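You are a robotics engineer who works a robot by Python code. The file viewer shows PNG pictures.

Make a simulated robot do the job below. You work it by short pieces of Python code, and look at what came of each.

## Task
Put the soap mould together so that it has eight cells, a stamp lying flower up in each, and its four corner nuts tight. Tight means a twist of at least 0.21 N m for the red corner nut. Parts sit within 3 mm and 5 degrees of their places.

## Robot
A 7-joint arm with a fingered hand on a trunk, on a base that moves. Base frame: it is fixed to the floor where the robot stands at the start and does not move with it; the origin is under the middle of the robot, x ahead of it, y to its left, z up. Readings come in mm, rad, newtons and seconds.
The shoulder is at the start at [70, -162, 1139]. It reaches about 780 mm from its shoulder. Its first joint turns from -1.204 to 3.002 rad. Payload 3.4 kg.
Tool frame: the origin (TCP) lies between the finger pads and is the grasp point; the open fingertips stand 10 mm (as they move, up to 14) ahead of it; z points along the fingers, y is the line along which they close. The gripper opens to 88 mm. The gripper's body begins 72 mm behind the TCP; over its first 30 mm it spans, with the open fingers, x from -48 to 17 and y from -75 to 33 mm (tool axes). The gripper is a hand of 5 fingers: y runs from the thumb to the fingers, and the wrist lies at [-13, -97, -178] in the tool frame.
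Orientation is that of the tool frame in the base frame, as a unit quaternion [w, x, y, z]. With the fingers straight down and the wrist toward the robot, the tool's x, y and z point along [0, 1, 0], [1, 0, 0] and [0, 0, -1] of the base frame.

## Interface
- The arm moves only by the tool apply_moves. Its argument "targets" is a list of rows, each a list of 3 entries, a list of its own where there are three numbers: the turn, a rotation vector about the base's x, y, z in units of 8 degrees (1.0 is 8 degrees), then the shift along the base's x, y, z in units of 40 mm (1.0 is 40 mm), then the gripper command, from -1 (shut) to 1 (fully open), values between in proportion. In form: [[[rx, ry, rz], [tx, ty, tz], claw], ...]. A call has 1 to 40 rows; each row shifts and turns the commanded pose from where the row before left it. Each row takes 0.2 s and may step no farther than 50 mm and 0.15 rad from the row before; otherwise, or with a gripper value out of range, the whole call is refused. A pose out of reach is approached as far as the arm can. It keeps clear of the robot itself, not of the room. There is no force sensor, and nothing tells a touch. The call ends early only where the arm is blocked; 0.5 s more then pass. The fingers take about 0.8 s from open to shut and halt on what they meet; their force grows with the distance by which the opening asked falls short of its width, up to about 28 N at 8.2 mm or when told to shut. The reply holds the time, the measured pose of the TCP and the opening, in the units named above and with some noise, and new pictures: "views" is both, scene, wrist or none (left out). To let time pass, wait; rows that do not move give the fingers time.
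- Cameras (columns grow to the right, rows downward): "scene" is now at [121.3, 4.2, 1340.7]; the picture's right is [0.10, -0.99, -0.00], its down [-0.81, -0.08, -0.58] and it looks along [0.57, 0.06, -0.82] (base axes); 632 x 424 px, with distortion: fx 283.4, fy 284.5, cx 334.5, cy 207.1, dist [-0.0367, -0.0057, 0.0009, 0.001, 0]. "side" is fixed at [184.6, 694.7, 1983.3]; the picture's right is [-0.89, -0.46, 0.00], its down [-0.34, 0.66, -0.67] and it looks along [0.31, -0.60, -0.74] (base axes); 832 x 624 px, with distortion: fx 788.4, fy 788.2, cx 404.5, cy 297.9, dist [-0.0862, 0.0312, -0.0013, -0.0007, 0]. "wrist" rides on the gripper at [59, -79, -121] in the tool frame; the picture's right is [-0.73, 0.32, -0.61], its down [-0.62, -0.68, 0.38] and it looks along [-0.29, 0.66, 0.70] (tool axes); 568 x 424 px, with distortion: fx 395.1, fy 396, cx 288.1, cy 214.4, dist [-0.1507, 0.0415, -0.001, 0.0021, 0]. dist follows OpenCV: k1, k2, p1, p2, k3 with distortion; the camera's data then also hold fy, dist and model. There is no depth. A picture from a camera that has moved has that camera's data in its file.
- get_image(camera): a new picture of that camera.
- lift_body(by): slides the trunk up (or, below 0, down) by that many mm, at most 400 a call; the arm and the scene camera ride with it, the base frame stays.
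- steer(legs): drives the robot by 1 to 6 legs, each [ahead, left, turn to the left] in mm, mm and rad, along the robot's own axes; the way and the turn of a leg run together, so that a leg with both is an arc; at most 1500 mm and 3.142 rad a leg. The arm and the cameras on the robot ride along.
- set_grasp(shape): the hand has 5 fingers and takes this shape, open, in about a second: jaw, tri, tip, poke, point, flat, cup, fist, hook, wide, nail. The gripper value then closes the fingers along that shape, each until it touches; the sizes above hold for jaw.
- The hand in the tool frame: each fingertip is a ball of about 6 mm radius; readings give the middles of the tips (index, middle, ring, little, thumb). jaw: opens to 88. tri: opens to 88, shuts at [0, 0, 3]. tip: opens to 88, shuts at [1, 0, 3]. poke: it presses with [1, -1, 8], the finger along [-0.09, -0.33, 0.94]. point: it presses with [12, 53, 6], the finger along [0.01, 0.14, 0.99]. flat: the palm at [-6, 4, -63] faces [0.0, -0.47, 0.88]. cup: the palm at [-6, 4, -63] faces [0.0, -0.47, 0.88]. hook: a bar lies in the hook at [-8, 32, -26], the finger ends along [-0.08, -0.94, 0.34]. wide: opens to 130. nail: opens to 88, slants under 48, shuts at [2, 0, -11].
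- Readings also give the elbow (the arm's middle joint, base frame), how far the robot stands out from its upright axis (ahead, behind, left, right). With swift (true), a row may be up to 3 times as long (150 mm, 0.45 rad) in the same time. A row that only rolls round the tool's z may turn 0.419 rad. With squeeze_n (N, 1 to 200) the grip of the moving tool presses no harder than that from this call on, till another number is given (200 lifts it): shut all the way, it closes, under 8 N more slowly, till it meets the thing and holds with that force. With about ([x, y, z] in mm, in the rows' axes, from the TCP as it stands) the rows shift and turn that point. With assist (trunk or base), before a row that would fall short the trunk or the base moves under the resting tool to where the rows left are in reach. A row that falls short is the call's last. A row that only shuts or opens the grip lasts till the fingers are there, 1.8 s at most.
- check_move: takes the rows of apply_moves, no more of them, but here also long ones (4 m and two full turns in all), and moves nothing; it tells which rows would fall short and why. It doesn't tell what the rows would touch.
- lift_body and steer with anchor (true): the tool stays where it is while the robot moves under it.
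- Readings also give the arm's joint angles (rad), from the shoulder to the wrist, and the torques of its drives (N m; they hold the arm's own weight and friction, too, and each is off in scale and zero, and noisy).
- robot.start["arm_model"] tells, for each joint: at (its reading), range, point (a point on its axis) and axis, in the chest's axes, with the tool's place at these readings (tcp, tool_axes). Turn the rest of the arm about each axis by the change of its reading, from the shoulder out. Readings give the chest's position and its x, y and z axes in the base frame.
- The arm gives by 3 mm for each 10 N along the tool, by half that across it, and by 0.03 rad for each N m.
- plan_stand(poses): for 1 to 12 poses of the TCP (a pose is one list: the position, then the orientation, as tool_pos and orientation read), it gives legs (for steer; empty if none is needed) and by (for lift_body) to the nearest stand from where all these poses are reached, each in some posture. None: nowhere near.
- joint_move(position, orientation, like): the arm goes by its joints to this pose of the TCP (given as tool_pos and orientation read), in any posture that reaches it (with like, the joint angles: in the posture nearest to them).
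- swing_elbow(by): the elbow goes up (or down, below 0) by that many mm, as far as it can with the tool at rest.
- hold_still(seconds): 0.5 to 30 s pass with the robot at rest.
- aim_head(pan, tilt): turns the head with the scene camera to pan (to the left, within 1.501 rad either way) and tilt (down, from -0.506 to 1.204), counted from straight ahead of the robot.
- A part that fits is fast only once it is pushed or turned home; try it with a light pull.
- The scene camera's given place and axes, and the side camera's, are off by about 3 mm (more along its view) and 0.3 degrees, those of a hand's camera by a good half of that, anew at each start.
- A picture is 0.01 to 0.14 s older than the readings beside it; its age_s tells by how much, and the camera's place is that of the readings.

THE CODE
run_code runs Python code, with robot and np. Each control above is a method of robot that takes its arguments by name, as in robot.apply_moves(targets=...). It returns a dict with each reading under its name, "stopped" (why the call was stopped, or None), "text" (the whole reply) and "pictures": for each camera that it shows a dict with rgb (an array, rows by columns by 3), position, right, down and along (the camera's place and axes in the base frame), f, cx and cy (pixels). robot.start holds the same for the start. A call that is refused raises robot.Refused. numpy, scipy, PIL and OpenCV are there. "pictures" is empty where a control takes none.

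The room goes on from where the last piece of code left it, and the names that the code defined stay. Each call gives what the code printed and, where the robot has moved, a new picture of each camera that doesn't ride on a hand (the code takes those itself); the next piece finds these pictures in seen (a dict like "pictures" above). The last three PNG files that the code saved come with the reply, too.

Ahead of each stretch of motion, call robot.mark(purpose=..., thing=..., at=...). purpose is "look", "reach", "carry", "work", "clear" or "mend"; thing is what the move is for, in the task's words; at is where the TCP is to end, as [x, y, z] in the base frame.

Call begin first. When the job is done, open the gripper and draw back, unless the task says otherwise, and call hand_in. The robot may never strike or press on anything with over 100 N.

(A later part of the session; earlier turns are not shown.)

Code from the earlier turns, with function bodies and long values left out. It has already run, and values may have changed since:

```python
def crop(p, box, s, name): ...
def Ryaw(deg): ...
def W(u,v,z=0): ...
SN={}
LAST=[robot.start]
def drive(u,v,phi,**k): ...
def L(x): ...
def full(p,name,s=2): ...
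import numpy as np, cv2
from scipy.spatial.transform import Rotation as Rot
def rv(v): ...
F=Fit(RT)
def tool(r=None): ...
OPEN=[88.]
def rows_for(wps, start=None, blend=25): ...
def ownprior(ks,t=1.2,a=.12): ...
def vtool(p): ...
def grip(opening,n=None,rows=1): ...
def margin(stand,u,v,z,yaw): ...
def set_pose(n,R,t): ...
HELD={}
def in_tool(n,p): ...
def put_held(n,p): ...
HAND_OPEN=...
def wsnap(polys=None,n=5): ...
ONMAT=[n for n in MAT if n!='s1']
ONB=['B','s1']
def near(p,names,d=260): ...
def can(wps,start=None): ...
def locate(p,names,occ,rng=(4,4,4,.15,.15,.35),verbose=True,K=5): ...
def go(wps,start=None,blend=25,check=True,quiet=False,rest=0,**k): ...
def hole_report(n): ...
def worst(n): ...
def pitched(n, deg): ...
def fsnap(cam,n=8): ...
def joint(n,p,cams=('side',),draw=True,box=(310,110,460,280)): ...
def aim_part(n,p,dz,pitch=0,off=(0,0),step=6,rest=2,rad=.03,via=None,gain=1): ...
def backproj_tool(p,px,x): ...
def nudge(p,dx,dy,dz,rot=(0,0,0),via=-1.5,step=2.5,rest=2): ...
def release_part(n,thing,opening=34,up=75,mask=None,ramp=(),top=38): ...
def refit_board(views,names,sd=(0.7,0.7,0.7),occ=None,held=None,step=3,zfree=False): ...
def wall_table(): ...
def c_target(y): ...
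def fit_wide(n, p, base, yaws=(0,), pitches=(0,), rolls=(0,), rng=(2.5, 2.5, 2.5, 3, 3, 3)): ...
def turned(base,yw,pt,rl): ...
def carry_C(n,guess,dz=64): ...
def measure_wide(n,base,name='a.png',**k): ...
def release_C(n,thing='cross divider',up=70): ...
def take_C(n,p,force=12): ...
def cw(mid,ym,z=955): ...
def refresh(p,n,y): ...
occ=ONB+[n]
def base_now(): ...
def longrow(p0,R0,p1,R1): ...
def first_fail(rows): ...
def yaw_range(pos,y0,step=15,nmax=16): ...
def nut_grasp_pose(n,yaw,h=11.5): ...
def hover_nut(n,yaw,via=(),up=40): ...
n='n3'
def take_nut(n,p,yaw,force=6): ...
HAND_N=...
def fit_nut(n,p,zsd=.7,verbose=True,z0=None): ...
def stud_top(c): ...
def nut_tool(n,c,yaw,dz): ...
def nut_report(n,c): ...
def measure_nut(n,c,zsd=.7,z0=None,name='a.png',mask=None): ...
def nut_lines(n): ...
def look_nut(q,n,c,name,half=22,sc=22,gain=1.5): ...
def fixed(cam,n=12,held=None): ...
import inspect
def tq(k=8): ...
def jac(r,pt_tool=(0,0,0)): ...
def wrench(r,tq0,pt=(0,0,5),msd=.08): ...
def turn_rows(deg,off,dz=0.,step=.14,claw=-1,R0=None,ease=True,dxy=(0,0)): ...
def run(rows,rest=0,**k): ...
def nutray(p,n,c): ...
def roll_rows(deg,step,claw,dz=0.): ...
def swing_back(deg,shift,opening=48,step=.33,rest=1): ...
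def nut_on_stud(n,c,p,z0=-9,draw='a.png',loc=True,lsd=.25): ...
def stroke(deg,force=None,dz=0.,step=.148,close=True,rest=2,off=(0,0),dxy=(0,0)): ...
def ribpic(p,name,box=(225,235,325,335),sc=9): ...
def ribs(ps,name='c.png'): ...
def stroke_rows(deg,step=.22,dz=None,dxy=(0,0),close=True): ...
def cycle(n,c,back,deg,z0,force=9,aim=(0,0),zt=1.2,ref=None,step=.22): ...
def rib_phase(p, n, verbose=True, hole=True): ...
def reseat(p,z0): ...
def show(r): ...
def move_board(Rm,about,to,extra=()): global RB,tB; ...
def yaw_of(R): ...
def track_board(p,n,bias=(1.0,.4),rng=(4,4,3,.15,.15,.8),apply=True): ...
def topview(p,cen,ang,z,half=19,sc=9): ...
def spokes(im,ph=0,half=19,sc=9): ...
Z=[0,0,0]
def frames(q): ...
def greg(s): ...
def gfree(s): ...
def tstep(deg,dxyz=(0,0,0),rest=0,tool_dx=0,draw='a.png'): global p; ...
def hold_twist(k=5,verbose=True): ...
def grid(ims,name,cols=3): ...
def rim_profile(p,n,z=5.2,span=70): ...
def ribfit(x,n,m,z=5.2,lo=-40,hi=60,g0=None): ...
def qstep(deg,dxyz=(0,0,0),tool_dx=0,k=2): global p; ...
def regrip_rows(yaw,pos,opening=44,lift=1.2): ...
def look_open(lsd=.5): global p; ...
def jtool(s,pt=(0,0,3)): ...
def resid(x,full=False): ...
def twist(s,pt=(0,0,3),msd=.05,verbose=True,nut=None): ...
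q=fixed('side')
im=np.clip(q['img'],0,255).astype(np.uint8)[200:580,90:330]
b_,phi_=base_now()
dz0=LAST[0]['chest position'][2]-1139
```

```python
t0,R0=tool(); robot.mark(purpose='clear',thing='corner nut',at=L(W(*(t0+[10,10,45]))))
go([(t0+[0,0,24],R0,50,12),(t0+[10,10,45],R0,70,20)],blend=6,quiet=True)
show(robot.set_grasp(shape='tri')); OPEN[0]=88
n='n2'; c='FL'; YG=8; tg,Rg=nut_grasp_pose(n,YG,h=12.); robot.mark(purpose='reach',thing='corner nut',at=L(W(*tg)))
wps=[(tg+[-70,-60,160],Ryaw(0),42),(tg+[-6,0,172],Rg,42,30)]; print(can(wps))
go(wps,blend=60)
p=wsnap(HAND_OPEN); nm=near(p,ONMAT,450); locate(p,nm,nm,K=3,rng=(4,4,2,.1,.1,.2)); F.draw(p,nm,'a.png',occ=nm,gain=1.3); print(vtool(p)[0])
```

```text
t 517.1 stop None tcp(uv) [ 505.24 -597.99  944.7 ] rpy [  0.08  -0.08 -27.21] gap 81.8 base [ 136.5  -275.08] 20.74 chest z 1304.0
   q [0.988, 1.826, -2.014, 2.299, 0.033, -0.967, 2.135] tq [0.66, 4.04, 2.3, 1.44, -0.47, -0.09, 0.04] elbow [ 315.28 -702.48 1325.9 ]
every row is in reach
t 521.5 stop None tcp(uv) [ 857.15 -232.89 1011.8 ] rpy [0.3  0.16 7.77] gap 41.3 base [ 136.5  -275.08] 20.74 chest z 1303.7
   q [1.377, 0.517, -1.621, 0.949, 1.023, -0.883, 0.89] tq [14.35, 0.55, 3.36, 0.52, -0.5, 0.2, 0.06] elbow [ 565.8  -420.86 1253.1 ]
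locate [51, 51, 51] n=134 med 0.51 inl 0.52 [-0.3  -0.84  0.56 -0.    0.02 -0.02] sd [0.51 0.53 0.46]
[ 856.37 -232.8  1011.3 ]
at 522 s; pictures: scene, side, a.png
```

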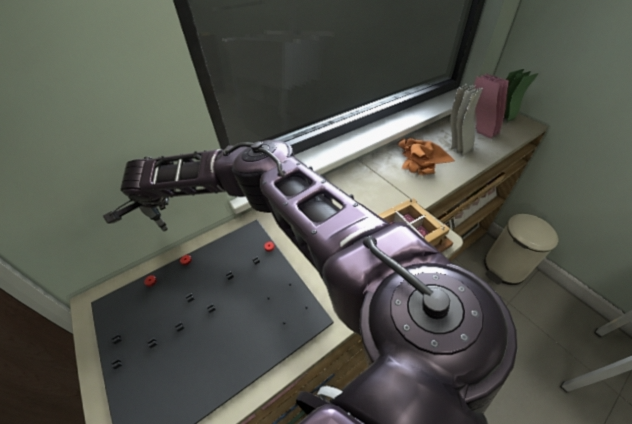

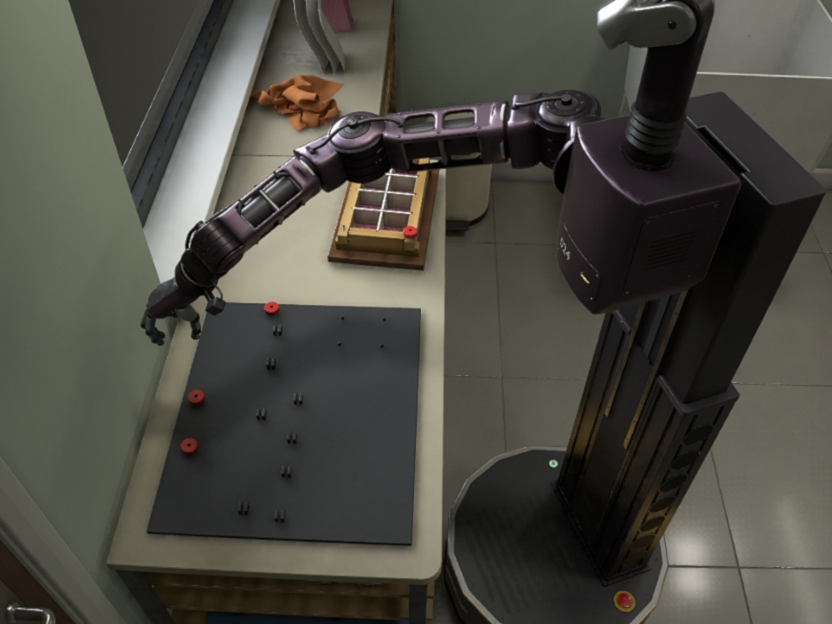

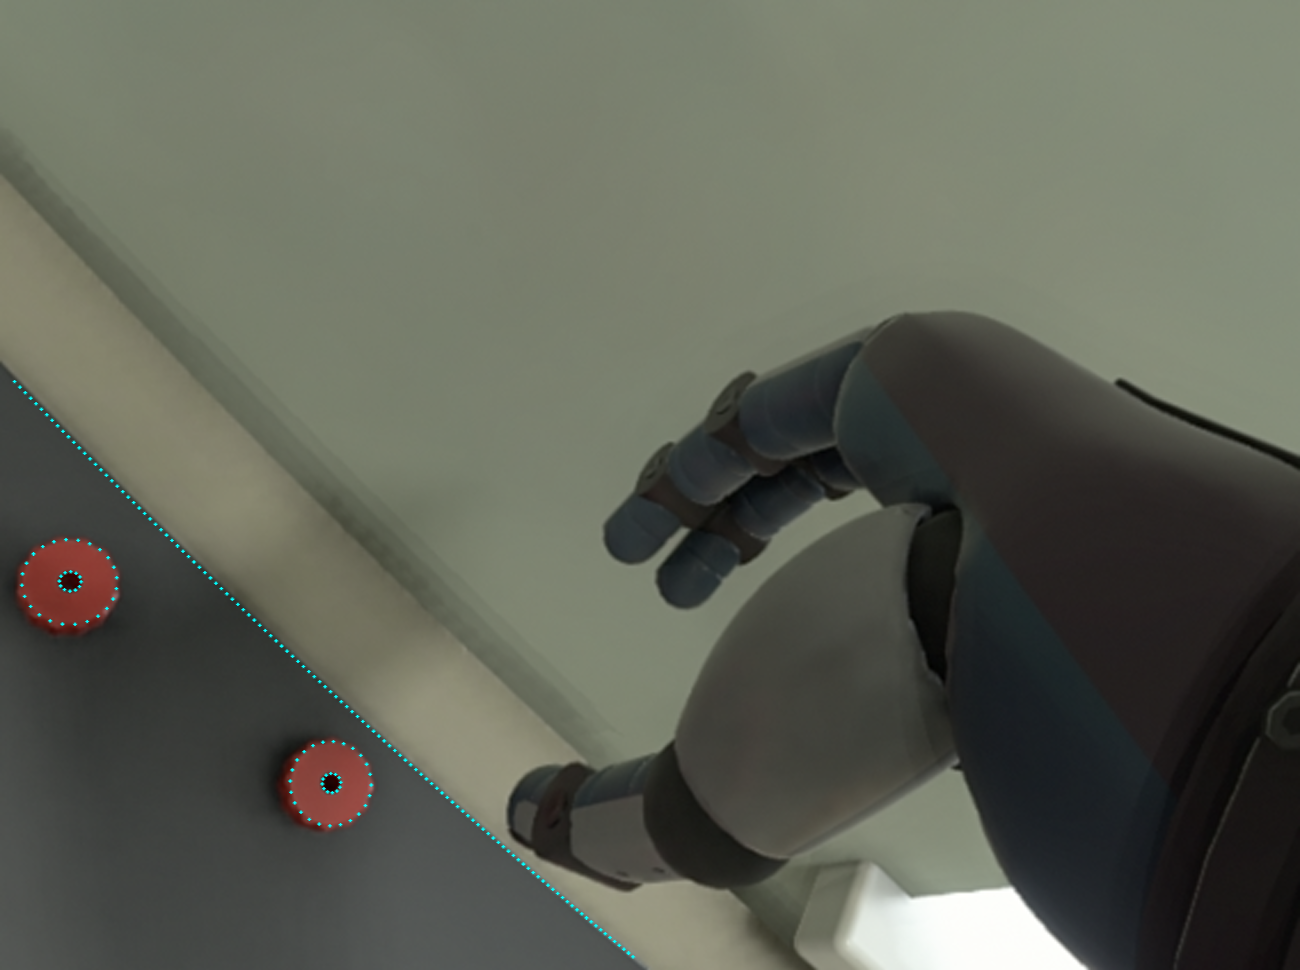

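```python
for dz in(40,0,-40,-100,-150): print(dz,'n1',[margin((b_[0],b_[1],phi_,dz),853,-135,839,y) for y in(0,10,20,30)])
show(robot.lift_body(by=-125))
p=wsnap(HAND_OPEN); nm=near(p,ONMAT,450); locate(p,nm,nm,K=3,rng=(4,4,2,.1,.1,.2)); F.draw(p,nm,'a.png',occ=nm,gain=1.3); print(vtool(p)[0],'nut in tool',in_tool(n,p)[1])
```

```text
40 n1 [0, 0, 0, 0]
0 n1 [0.25, 0.25, 0.25, 0.25]
-40 n1 [0.25, 0.25, 0.25, 0.25]
-100 n1 [0.25, 0.25, 0.25, 0.25]
-150 n1 [0.25, 0.25, 0.25, 0.25]
t 523.7 stop None tcp(uv) [ 857.56 -233.42  887.3 ] rpy [0.3  0.16 7.77] gap 41.3 base [ 136.5  -275.08] 20.74 chest z 1179.2
   q [1.386, 0.515, -1.639, 0.946, 1.033, -0.876, 0.894] tq [14.05, -0.12, 3.34, -0.26, -0.32, 0.33, 0.0] elbow [ 565.58 -418.98 1124.2 ]
locate [49, 49, 49] n=182 med 0.52 inl 0.54 [-0.05  0.21  0.41  0.01  0.04  0.  ] sd [0.3  0.35 0.26]
[ 856.98 -232.19  887.15] nut in tool [-3.94  4.22 59.58]
at 524 s; pictures: scene, side, a.png
```

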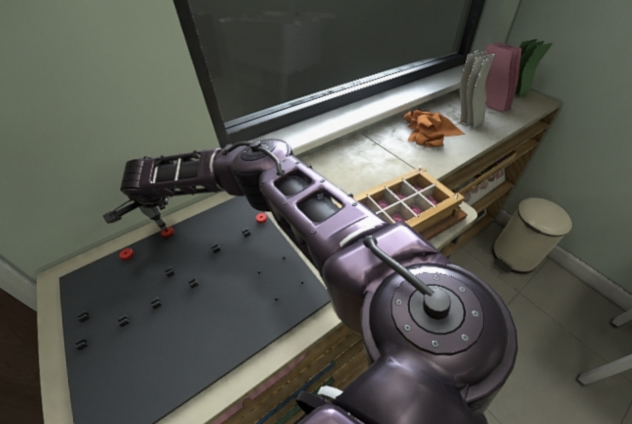

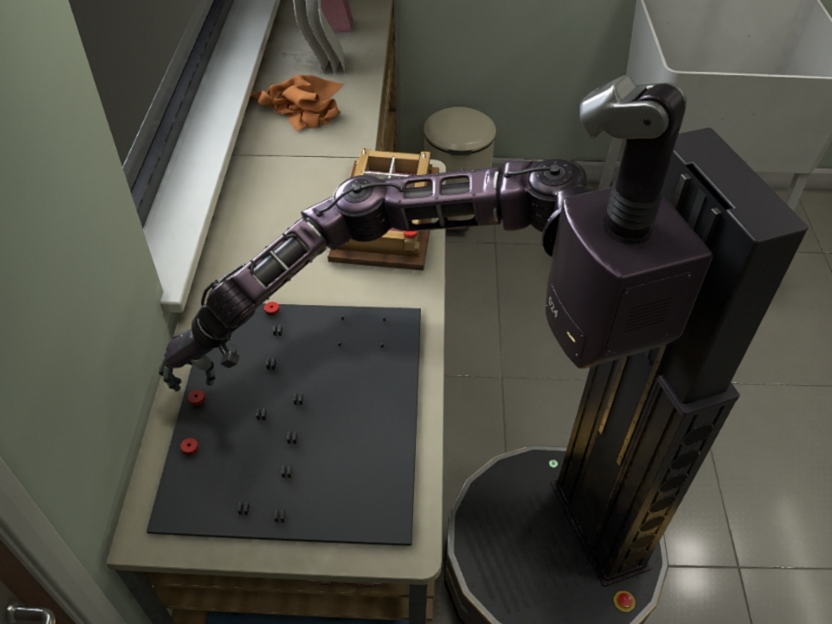

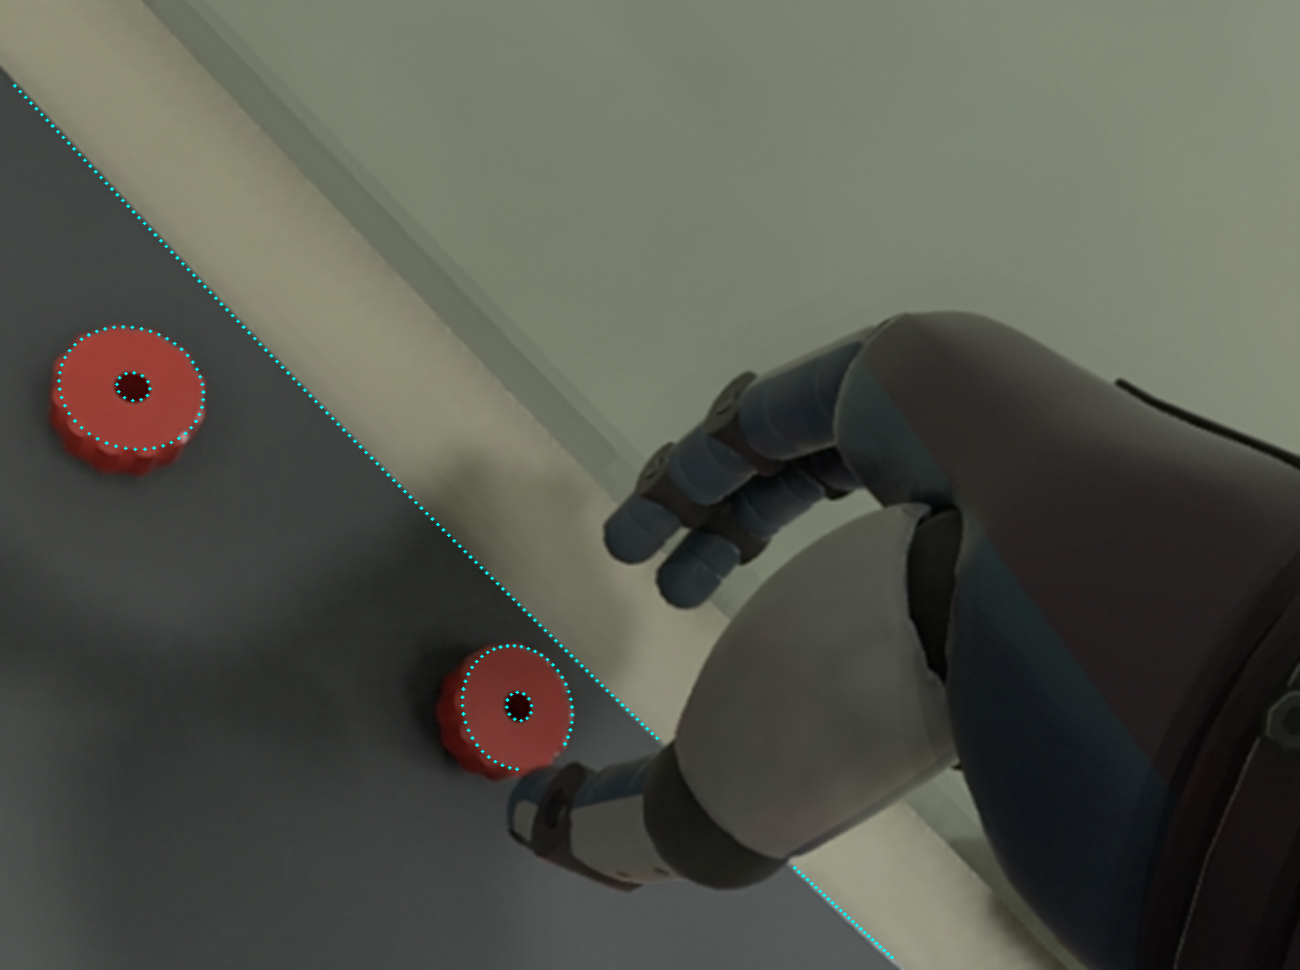

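```python
def grasp_nut(n,p,yaw,h=11.8,force=6):
    R=Ryaw(yaw); t=F.pose(n)[1]-R@np.array([-1.,-.4,0])+[0,0,h]
    go([(t+[0,0,22],R,42,20,.12),(t,R,42,10)],start=vtool(p),blend=4,rest=2)
    q=wsnap(HAND_OPEN); k=q['ks']; F.solve([(q,near(q,ONMAT,450))],k,rads=(6,4,2,1.3),prior=ownprior(k,1.5,.08),verbose=False,step=2); h0=in_tool(n,q); print('   before closing: nut in tool',h0[1],'reading z',tool()[0][2]-827.5)
    assert np.linalg.norm(h0[1][:2]-[-1,-.4])<3.5 and 10<h0[1][2]<13.8
    r=grip(0,force); LAST[0]=r; ONMAT.remove(n); HELD[n]=h0
    R_,t_=F.pose(n); F.on[n]='zb'; set_pose(n,R_,t_)
    p=wsnap(HAND_N); return q,p
q0,p=grasp_nut(n,p,YG); z_grip=HELD[n][1][2]
fit_nut(n,p,zsd=.3,z0=z_grip); F.draw(p,[n],'a.png',occ=[n],gain=1.3); pG=p
```

```text
t 525.5 stop None tcp(uv) [ 862.26 -234.96  838.7 ] rpy [-0.05 -0.16  8.28] gap 41.3 base [ 136.5  -275.08] 20.74 chest z 1179.3
   q [1.288, 0.442, -1.623, 0.768, 1.03, -0.756, 0.826] tq [13.49, 0.12, 2.78, 0.03, -0.19, 0.3, 0.0] elbow [ 560.43 -399.56 1098.6 ]
   before closing: nut in tool [-0.01 -0.39 11.08] reading z 11.200000000000045
t 526.3 stop None tcp(uv) [ 861.8  -234.74  838.9 ] rpy [-0.1  -0.05  8.28] gap 26.4 base [ 136.5  -275.08] 20.74 chest z 1179.3
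   q [1.288, 0.44, -1.623, 0.768, 1.031, -0.757, 0.822] tq [14.02, 0.26, 2.69, -0.27, -0.25, 0.24, 0.0] elbow [ 558.59 -399.48 1096.5 ]
   tips [[7.2, 17.8, 2.6], [-6.9, 17.8, 2.7]] [0.4, -20.2, 2.8]
nut [10, 9, 9, 9, 9] n=24 med 0.26 bottom in tool [-0.23 -0.23 11.07] axis tilt [ 0.57 -0.03] sd [0.33 0.38 0.3  1.51 0.9 ]
at 526 s; pictures: scene, side, a.png
```

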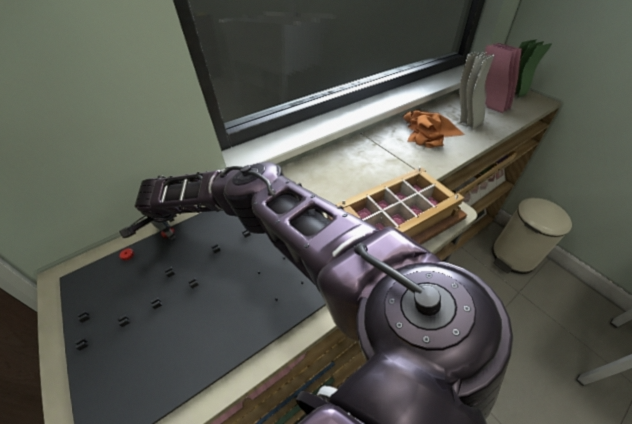

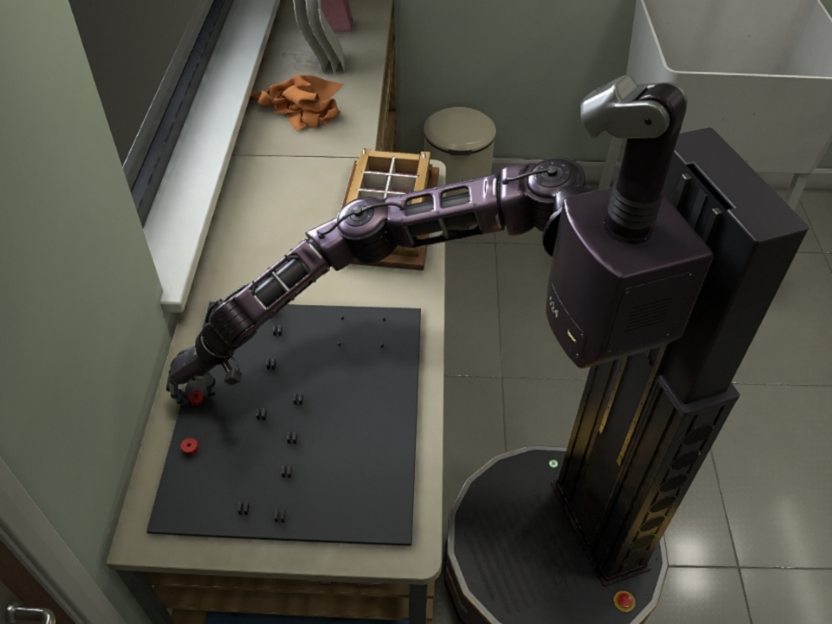

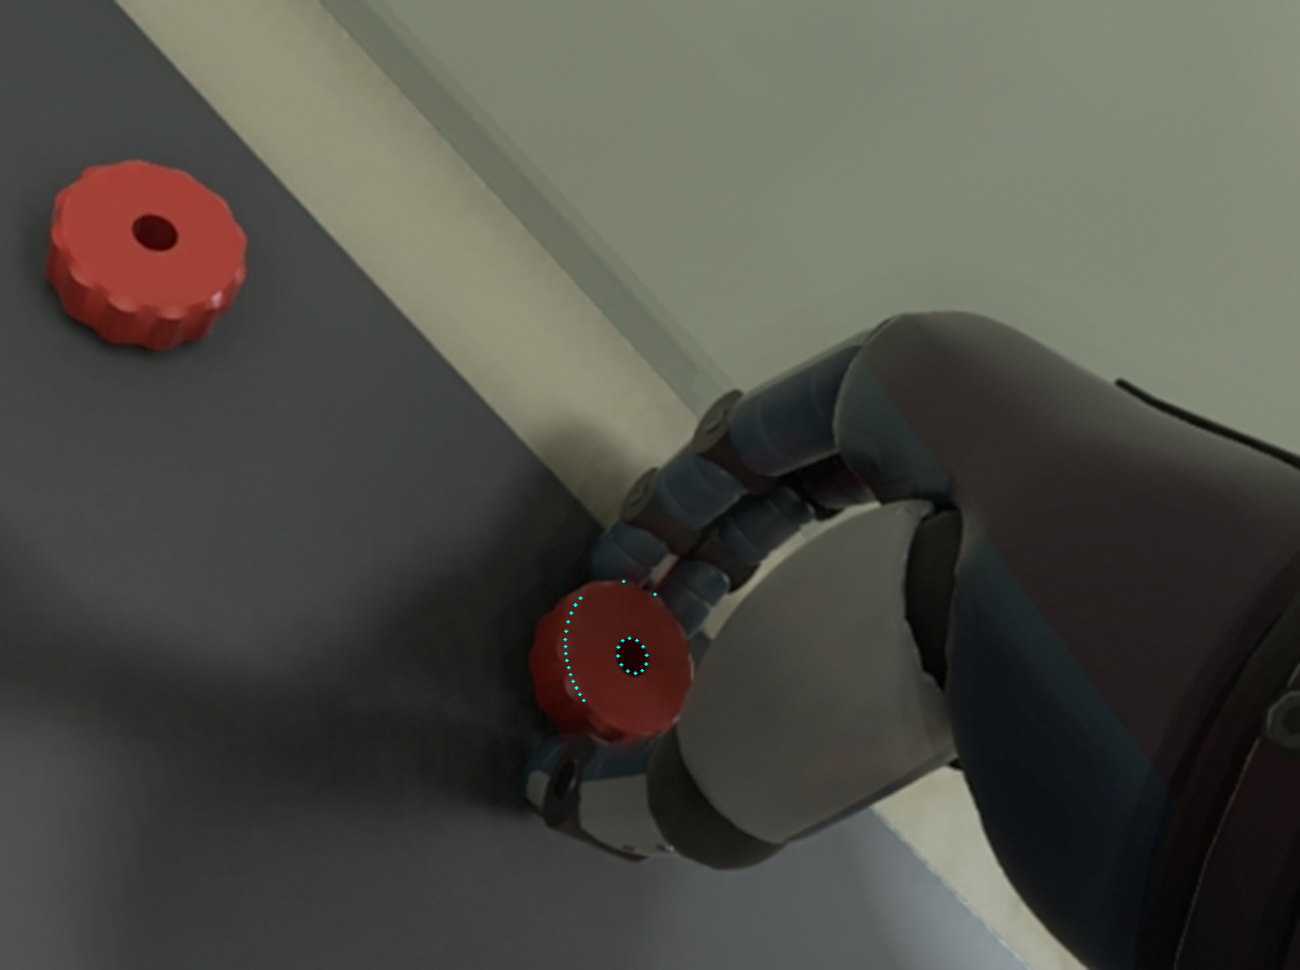

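```python
r=robot.hold_still(seconds=.8); show(r); print(r['fingertips']); twist(r)
p=wsnap(HAND_N); fit_nut(n,p,zsd=.3,z0=z_grip); F.draw(p,[n],'a.png',occ=[n],gain=1.3); pG=p
```

```text
t 527.1 stop None tcp(uv) [ 861.85 -234.65  838.8 ] rpy [-0.1  -0.05  8.28] gap 21.1 base [ 136.5  -275.08] 20.74 chest z 1179.3
   q [1.288, 0.44, -1.623, 0.768, 1.031, -0.757, 0.822] tq [13.81, 0.78, 2.52, -0.04, -0.17, 0.17, 0.0] elbow [ 555.39 -398.53 1094.  ]
[[7.1, 15.9, 3.3], [-6.9, 15.1, 3.0], [-20.5, -6.9, -49.8], [-29.9, -6.4, -54.6], [-0.5, -19.1, 3.1]]
   t 527.1 F [-0.4 -0.7  0.3] M [0.01 0.02] TWIST -0.02 +- 0.04 res [ 0.5  0.3 -0.4 -0.9  1.1  0.4 -0.3] gap 21.1
nut [10, 10, 10, 10, 10] n=21 med 0.27 bottom in tool [-0.23 -0.15 11.08] axis tilt [0.98 0.44] sd [0.36 0.49 0.3  1.77 0.87]
at 527 s; pictures: scene, side, a.png
```

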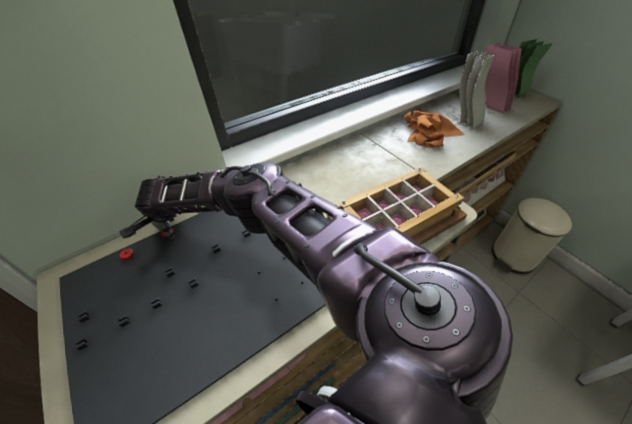

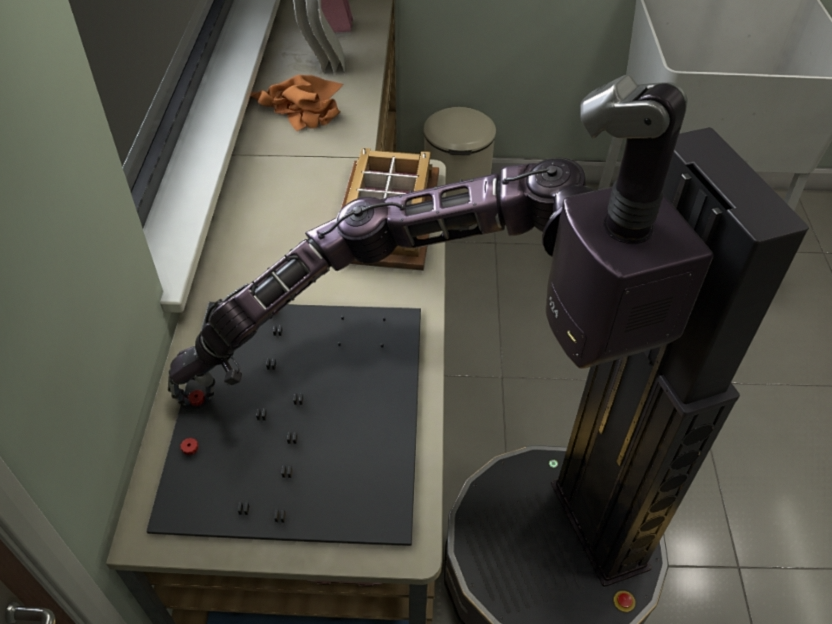

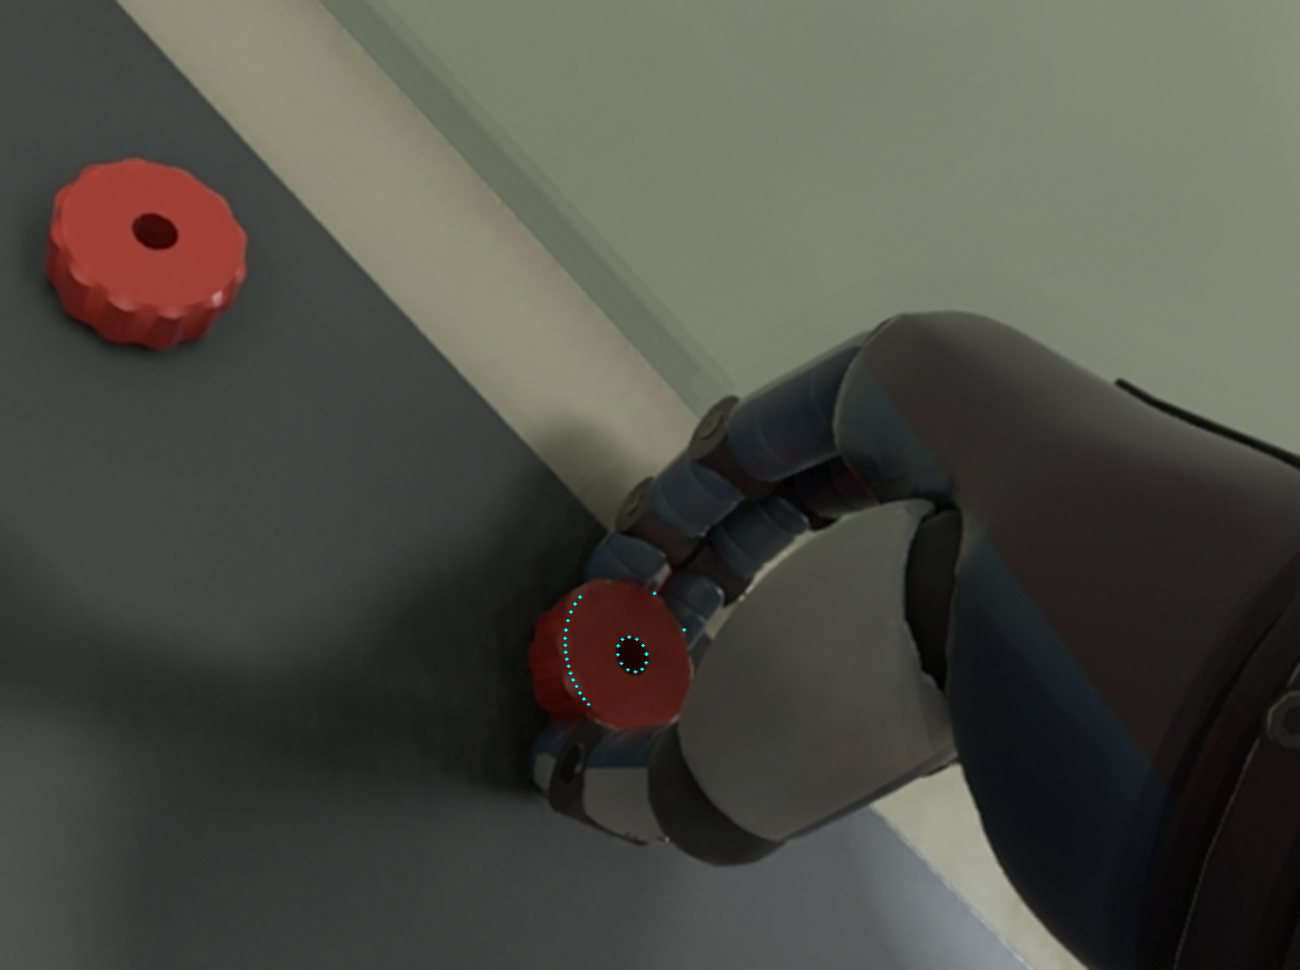

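```python
pNL=[SN[k] for k in SN if k.startswith('w') and SN[k]['state']['time']==514.6][0]
Y0=100; t1,R1=nut_tool(n,c,Y0,19); t0,R0=tool()
robot.mark(purpose='carry',thing='corner nut',at=L(W(*nut_tool(n,c,Y0,-8)[0])))
wps=[(t0+[-3,0,30],R0,None,15),((790,-330,925),Ryaw(25),None),(t1+[8,40,22],Ryaw(Y0-8),None),(t1,R1,None,18)]; print(can(wps))
go(wps,blend=35,rest=2)
p=wsnap(HAND_N); full(p,'b.png',2.29); fit_nut(n,p,zsd=.4,z0=z_grip); occ=ONB+[n]; locate(p,ONB,occ); put_held(n,p); nut_report(n,c); F.draw(p,occ,'a.png',occ=occ,gain=1.15); look_nut(p,n,c,'c.png',half=45,sc=10)
```

```text
would fall short: row 16, 18 (row 16: joint 6 at its end (1 is at the shoulder); short by 12.0 mm and 0.035 rad; another posture of the arm reaches the last pose; with assist the robot looks for a place from which the rows are in reach)
CHECK: would fall short: row 16, 17 (row 16: joint 6 at its end (1 is at the shoulder); short by 9.0 mm and 0.017 rad; another posture of the arm reaches the last pose; with assist the robot looks for a place from which the rows are in reach)
fingertips at the last pose, as now bent (base frame): [[821.0, -287.0, 926.0], [833.0, -280.0, 926.0], [856.0, -289.0, 979.0], [864.0, -285.0, 983.0], [847.0, -311.0, 926.0]]
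Traceback (most recent call last):
  File "code238", line 5, in <module>
    go(wps,blend=35,rest=2)
    ~~^^^^^^^^^^^^^^^^^^^^^
  File "code52", line 7, in go
    print('CHECK:',c['text']); raise RuntimeError('out of reach')
                               ^^^^^^^^^^^^^^^^^^^^^^^^^^^^^^^^^^
RuntimeError: out of reach
at 527 s; pictures: scene, side
```

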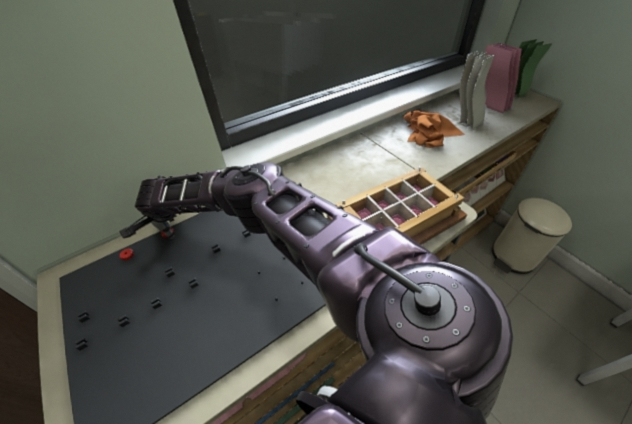

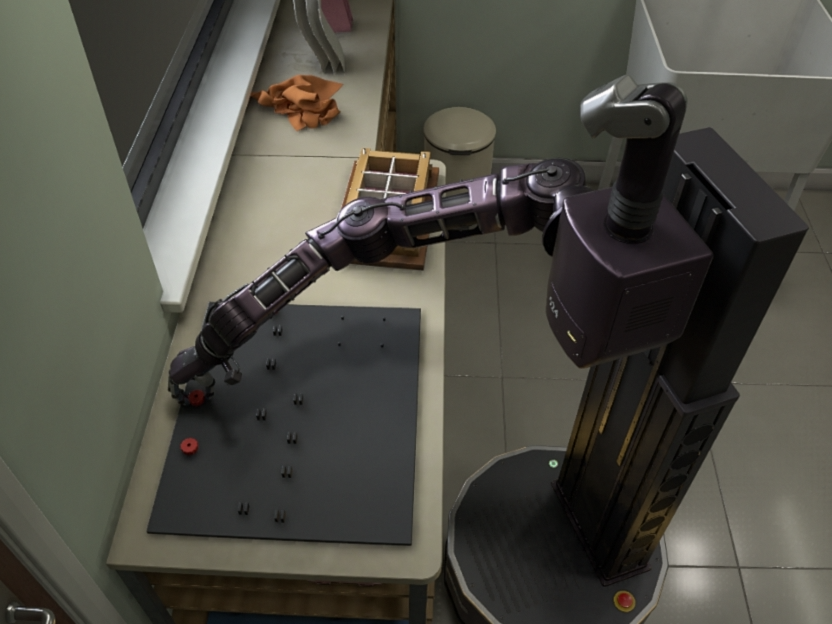

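```python
def compress(rows,k):
    new=[]
    for i in range(0,len(rows),k):
        Rr=np.eye(3)
        for w in rows[i:i+k]: Rr=rv(np.array(w[0])*np.radians(8))@Rr
        new.append([(Rot.from_matrix(Rr).as_rotvec()/np.radians(8)).tolist(),np.sum([w[1] for w in rows[i:i+k]],0).tolist(),rows[i][2]])
    return new
def trial(wps,down=27,step=15,blend=35):
    rows=rows_for(wps,None,blend)[0]; k,why=first_fail(rows[:40])
    if k: return 'fail %d/%d %s'%(k,len(rows),why)
    pre=compress(rows,2)+[[Z,[0,0,-down/40],-1]]; m=40-len(pre); k,why=first_fail(pre+[[[0,0,-step/8],Z,-1]]*m)
    return 'ok %d rows; cw %s %s'%(len(rows),'>=%d'%(m*step) if k is None else (k-1-len(pre))*step,why)
t0,R0=tool()
for Y in(100,90,75,60):
    t1,R1=nut_tool(n,c,Y,19)
    for nm_,mid in(('direct',[((790,-330,925),Ryaw(25),None),(t1+[8,40,22],Ryaw(Y-8),None)]),('late',[((790,-330,925),Ryaw(5),None),(t1+[0,90,22],Ryaw(10),None),(t1+[0,10,15],Ryaw(Y-8),None)]),('in',[((760,-300,925),Ryaw(15),None),((610,-500,950),Ryaw(Y-25),None),(t1+[-5,25,15],Ryaw(Y-4),None)])):
        print(Y,nm_,trial([(t0+[-3,0,30],R0,None,15)]+mid+[(t1,R1,None,18)]))
```

```text
100 direct fail 16/18 (row 16: joint 6 at its end (1 is at the shoulder); short by
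100 late fail 24/25 (row 24: joint 6 at its end (1 is at the shoulder); short by
100 in ok 19 rows; cw 150 (row 22: joint 1, 6 at its end (1 is at the shoulder); short
90 direct ok 17 rows; cw 270 (row 29: joint 1, 5, 6 at its end (1 is at the shoulder); sh
90 late ok 24 rows; cw 270 (row 32: joint 1, 5, 6 at its end (1 is at the shoulder); sh
90 in ok 18 rows; cw 270 (row 29: joint 1, 5, 6 at its end (1 is at the shoulder); sh
75 direct ok 17 rows; cw 135 (row 20: joint 6 at its end (1 is at the shoulder); short by
75 late ok 22 rows; cw 255 (row 30: joint 1, 5, 6 at its end (1 is at the shoulder); sh
75 in ok 17 rows; cw 255 (row 28: joint 1, 5, 6 at its end (1 is at the shoulder); sh
60 direct ok 17 rows; cw 240 (row 27: joint 1, 5, 6 at its end (1 is at the shoulder); sh
60 late ok 20 rows; cw 240 (row 28: joint 1, 5, 6 at its end (1 is at the shoulder); sh
60 in ok 17 rows; cw 240 (row 27: joint 1, 5, 6 at its end (1 is at the shoulder); sh
at 527 s; pictures: scene, side
```

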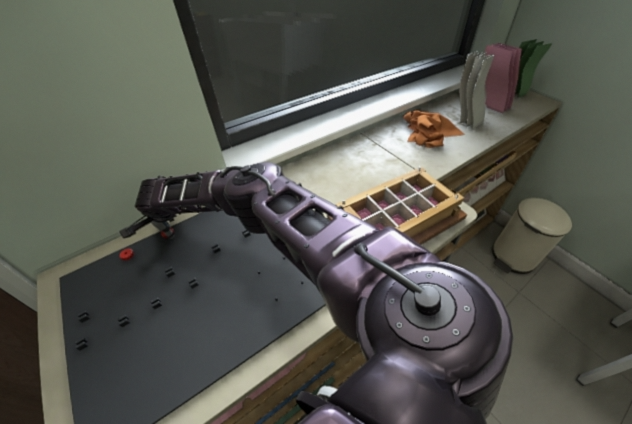

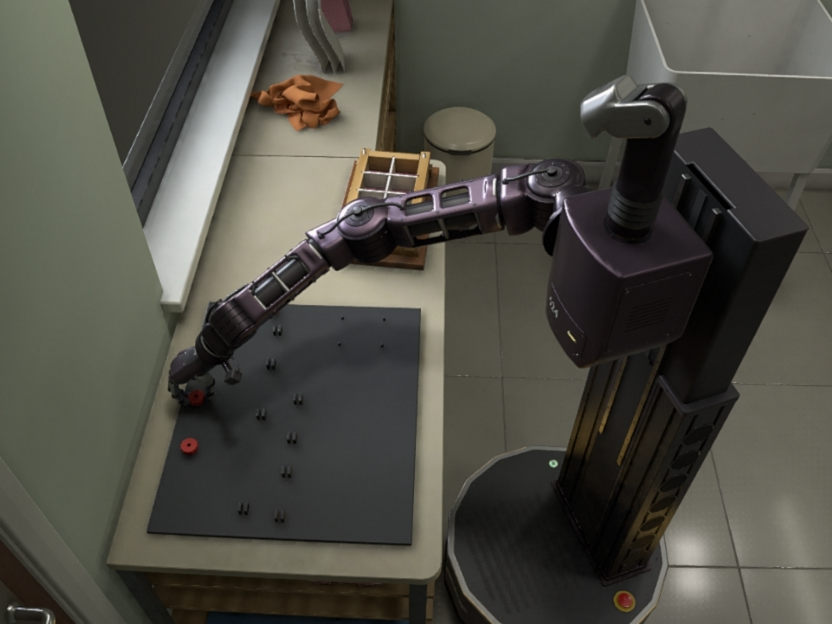

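```python
import inspect
names=['go','can','trial','nut_tool','fit_nut','measure_nut','locate','put_held','nut_report','look_nut','cycle','swing_back','stroke','stroke_rows','run','qstep','tstep','regrip_rows','look_open','ribfit','twist','hold_twist','nut_on_stud','track_board','move_board','grasp_nut','hover_nut','nut_grasp_pose','wsnap','nudge','grip','stud_top','in_tool','turn_rows','yaw_range','first_fail','drive','margin','tool','vtool','show','fixed','full','ribs','grid','near','refit_board']
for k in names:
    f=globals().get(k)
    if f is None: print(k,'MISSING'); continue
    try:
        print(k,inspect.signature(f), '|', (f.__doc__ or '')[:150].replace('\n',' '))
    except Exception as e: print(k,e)
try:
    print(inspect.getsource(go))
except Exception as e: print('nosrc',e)
print(tool())
```

```text
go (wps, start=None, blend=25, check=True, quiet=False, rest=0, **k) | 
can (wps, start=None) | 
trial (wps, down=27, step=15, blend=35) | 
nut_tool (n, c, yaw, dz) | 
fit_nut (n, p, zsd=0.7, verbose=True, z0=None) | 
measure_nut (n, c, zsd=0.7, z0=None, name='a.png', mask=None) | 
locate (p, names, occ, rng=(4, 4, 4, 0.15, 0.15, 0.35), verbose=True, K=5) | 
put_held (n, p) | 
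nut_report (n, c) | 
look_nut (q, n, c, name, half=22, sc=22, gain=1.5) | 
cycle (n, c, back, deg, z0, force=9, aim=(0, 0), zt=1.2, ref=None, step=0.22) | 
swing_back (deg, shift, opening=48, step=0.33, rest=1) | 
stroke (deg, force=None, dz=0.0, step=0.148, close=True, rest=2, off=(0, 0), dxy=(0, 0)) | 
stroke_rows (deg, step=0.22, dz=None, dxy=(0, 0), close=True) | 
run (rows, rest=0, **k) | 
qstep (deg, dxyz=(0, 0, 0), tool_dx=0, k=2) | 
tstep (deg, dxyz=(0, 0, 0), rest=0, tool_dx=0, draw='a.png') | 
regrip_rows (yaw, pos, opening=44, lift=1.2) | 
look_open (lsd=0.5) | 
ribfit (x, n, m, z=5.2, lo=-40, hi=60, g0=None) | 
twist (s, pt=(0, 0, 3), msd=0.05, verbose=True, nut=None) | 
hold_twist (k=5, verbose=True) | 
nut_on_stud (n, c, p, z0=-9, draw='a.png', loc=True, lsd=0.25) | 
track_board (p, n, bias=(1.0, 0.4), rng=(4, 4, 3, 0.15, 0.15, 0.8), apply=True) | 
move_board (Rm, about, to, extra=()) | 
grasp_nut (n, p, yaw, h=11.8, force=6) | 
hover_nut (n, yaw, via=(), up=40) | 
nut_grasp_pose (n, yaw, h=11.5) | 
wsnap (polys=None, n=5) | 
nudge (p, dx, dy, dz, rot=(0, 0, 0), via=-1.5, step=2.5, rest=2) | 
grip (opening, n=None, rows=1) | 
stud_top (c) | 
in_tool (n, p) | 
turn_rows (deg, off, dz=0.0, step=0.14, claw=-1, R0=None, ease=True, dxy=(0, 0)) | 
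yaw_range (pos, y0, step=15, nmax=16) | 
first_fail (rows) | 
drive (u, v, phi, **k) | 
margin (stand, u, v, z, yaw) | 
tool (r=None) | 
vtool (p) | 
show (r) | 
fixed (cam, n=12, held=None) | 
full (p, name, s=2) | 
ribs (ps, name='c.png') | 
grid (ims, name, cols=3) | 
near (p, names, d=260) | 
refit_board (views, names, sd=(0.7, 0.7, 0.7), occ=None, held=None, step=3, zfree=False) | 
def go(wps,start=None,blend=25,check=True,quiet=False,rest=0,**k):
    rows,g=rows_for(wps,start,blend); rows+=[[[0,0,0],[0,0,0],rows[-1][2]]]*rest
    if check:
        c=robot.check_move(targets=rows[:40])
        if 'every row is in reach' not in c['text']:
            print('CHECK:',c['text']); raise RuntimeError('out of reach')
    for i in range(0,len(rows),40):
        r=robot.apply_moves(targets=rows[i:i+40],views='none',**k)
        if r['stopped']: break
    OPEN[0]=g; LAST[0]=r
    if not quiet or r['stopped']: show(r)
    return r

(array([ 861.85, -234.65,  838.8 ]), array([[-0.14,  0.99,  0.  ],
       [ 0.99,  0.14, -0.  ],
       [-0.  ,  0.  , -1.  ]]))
at 527 s; pictures: none, as the robot has not moved
```

```python
t0,R0=tool(); Y=90; t1,R1=nut_tool(n,c,Y,19)
wps=[(t0+[-3,0,30],R0,None,15),((790,-330,925),Ryaw(25),None),(t1+[8,40,22],Ryaw(Y-8),None),(t1,R1,None,18)]
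print(t1,trial(wps))
robot.mark(purpose='carry',thing='corner nut',at=L(W(*t1)))
r=go(wps,blend=35,rest=2)
p=measure_nut(n,c); twist(r)
```

```text
[ 631.95 -622.85  929.1 ] ok 17 rows; cw 270 (row 29: joint 1, 5, 6 at its end (1 is at the shoulder); sh
t 532.1 stop None tcp(uv) [ 629.96 -620.53  929.5 ] rpy [-0.14 -0.09 90.08] gap 22.3 base [ 136.5  -275.08] 20.74 chest z 1179.2
   q [1.26, 1.585, -1.536, 1.211, 2.332, -1.382, -1.751] tq [5.03, 2.45, 4.2, -0.13, 0.51, -0.1, 0.07] elbow [ 389.56 -676.87 1173.2 ]
nut [33, 30, 30, 30, 30] n=50 med 0.23 bottom in tool [-0.3  -0.74 11.11] axis tilt [1.67 1.05] sd [0.41 0.5  0.6  0.84 0.57]
locate [159, 158, 158, 158, 157] n=552 med 0.44 inl 0.62 [ 0.19  0.26 -2.14  0.11 -0.14  0.08] sd [0.21 0.18 0.12]
   nut bottom off stud tip (board axes) [-2.22  1.26 17.71] tilt [-1.87  0.63]
   t 532.1 F [ 0.  -0.2 -1.4] M [0.06 0.03] TWIST -0.02 +- 0.04 res [ 1.9 -1.7  0.9  1.4 -1.8 -0.3  0.8] gap 22.3
at 532 s; pictures: scene, side, a.png
```

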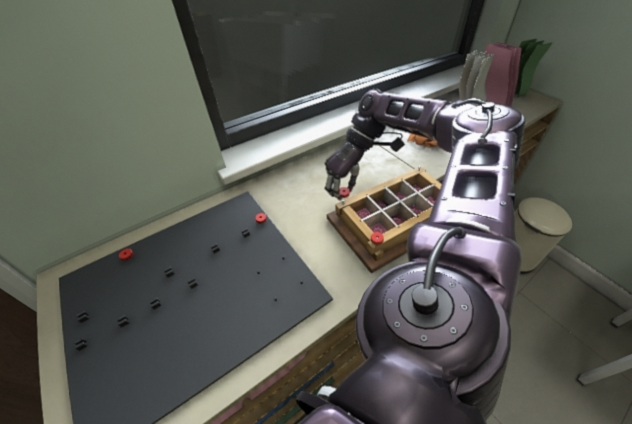

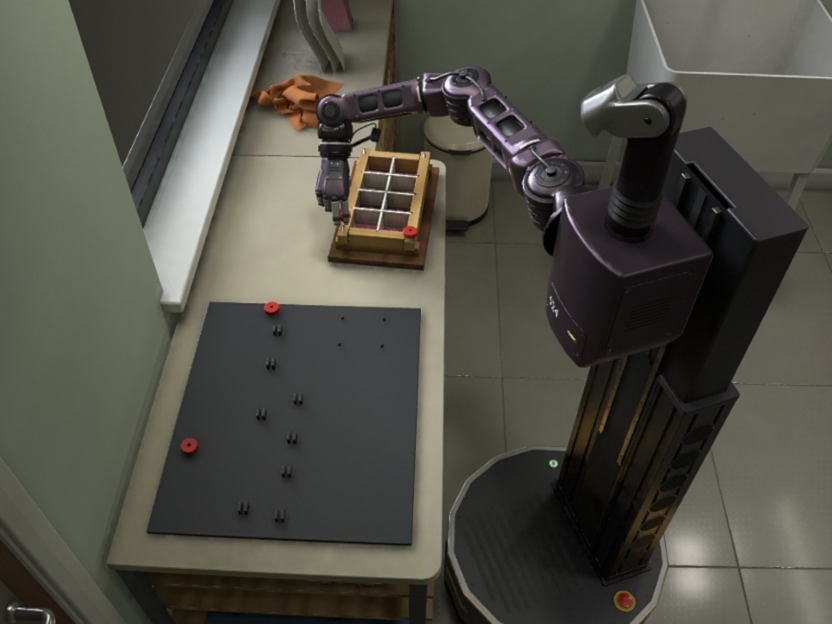

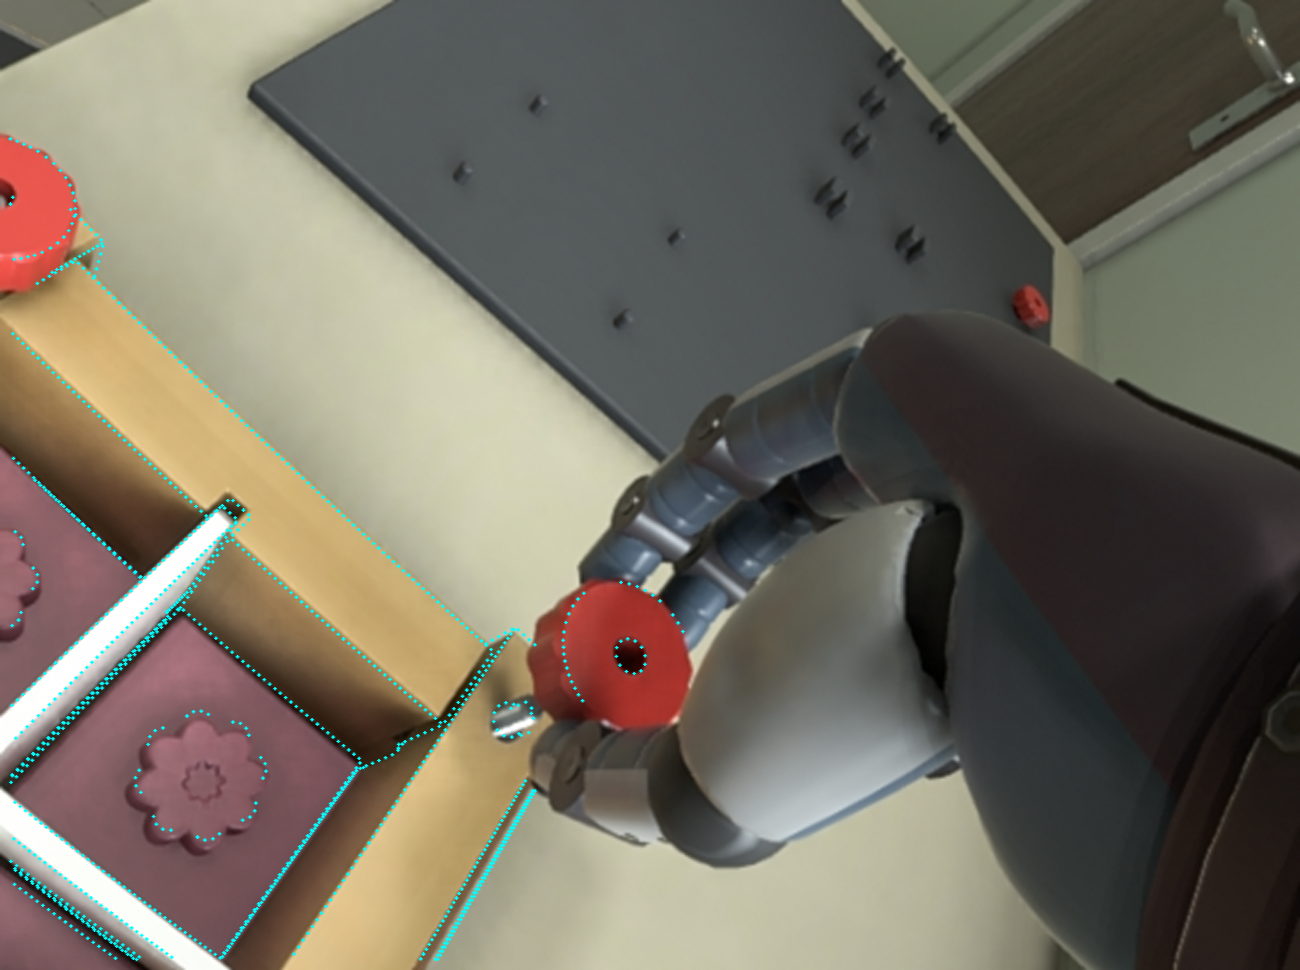

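```python
look_nut(p,n,c,'a.png',half=45,sc=11,gain=1.2)
qs=fixed('side',held=n); look_nut(qs,n,c,'b.png')
qc=fixed('scene',held=n); look_nut(qc,n,c,'c.png')
print(vtool(p)[0],tool()[0], F.G['hst'],F.G['sa'],F.G['sb'],ONB)
```

```text
side 984 med|r| 0.28 inl 0.78
[ 1.25 -0.82 -1.22  0.01 -0.01  0.  ]
   scene 807 med|r| 0.27 inl 0.74
[ 1.57 -0.17 -0.74  0.    0.   -0.01]
[ 629.77 -620.84  927.84] [ 629.96 -620.53  929.5 ] 59.8 67.9686378358308 128.0464271926097 ['B', 's1', 's8', 's6', 's7', 's2', 's3', 's4', 'S2', 's5', 'S1', 'L1', 'L2', 'D', 'C3', 'C2', 'C1', 'n3']
at 532 s; pictures: a.png, b.png, c.png
```

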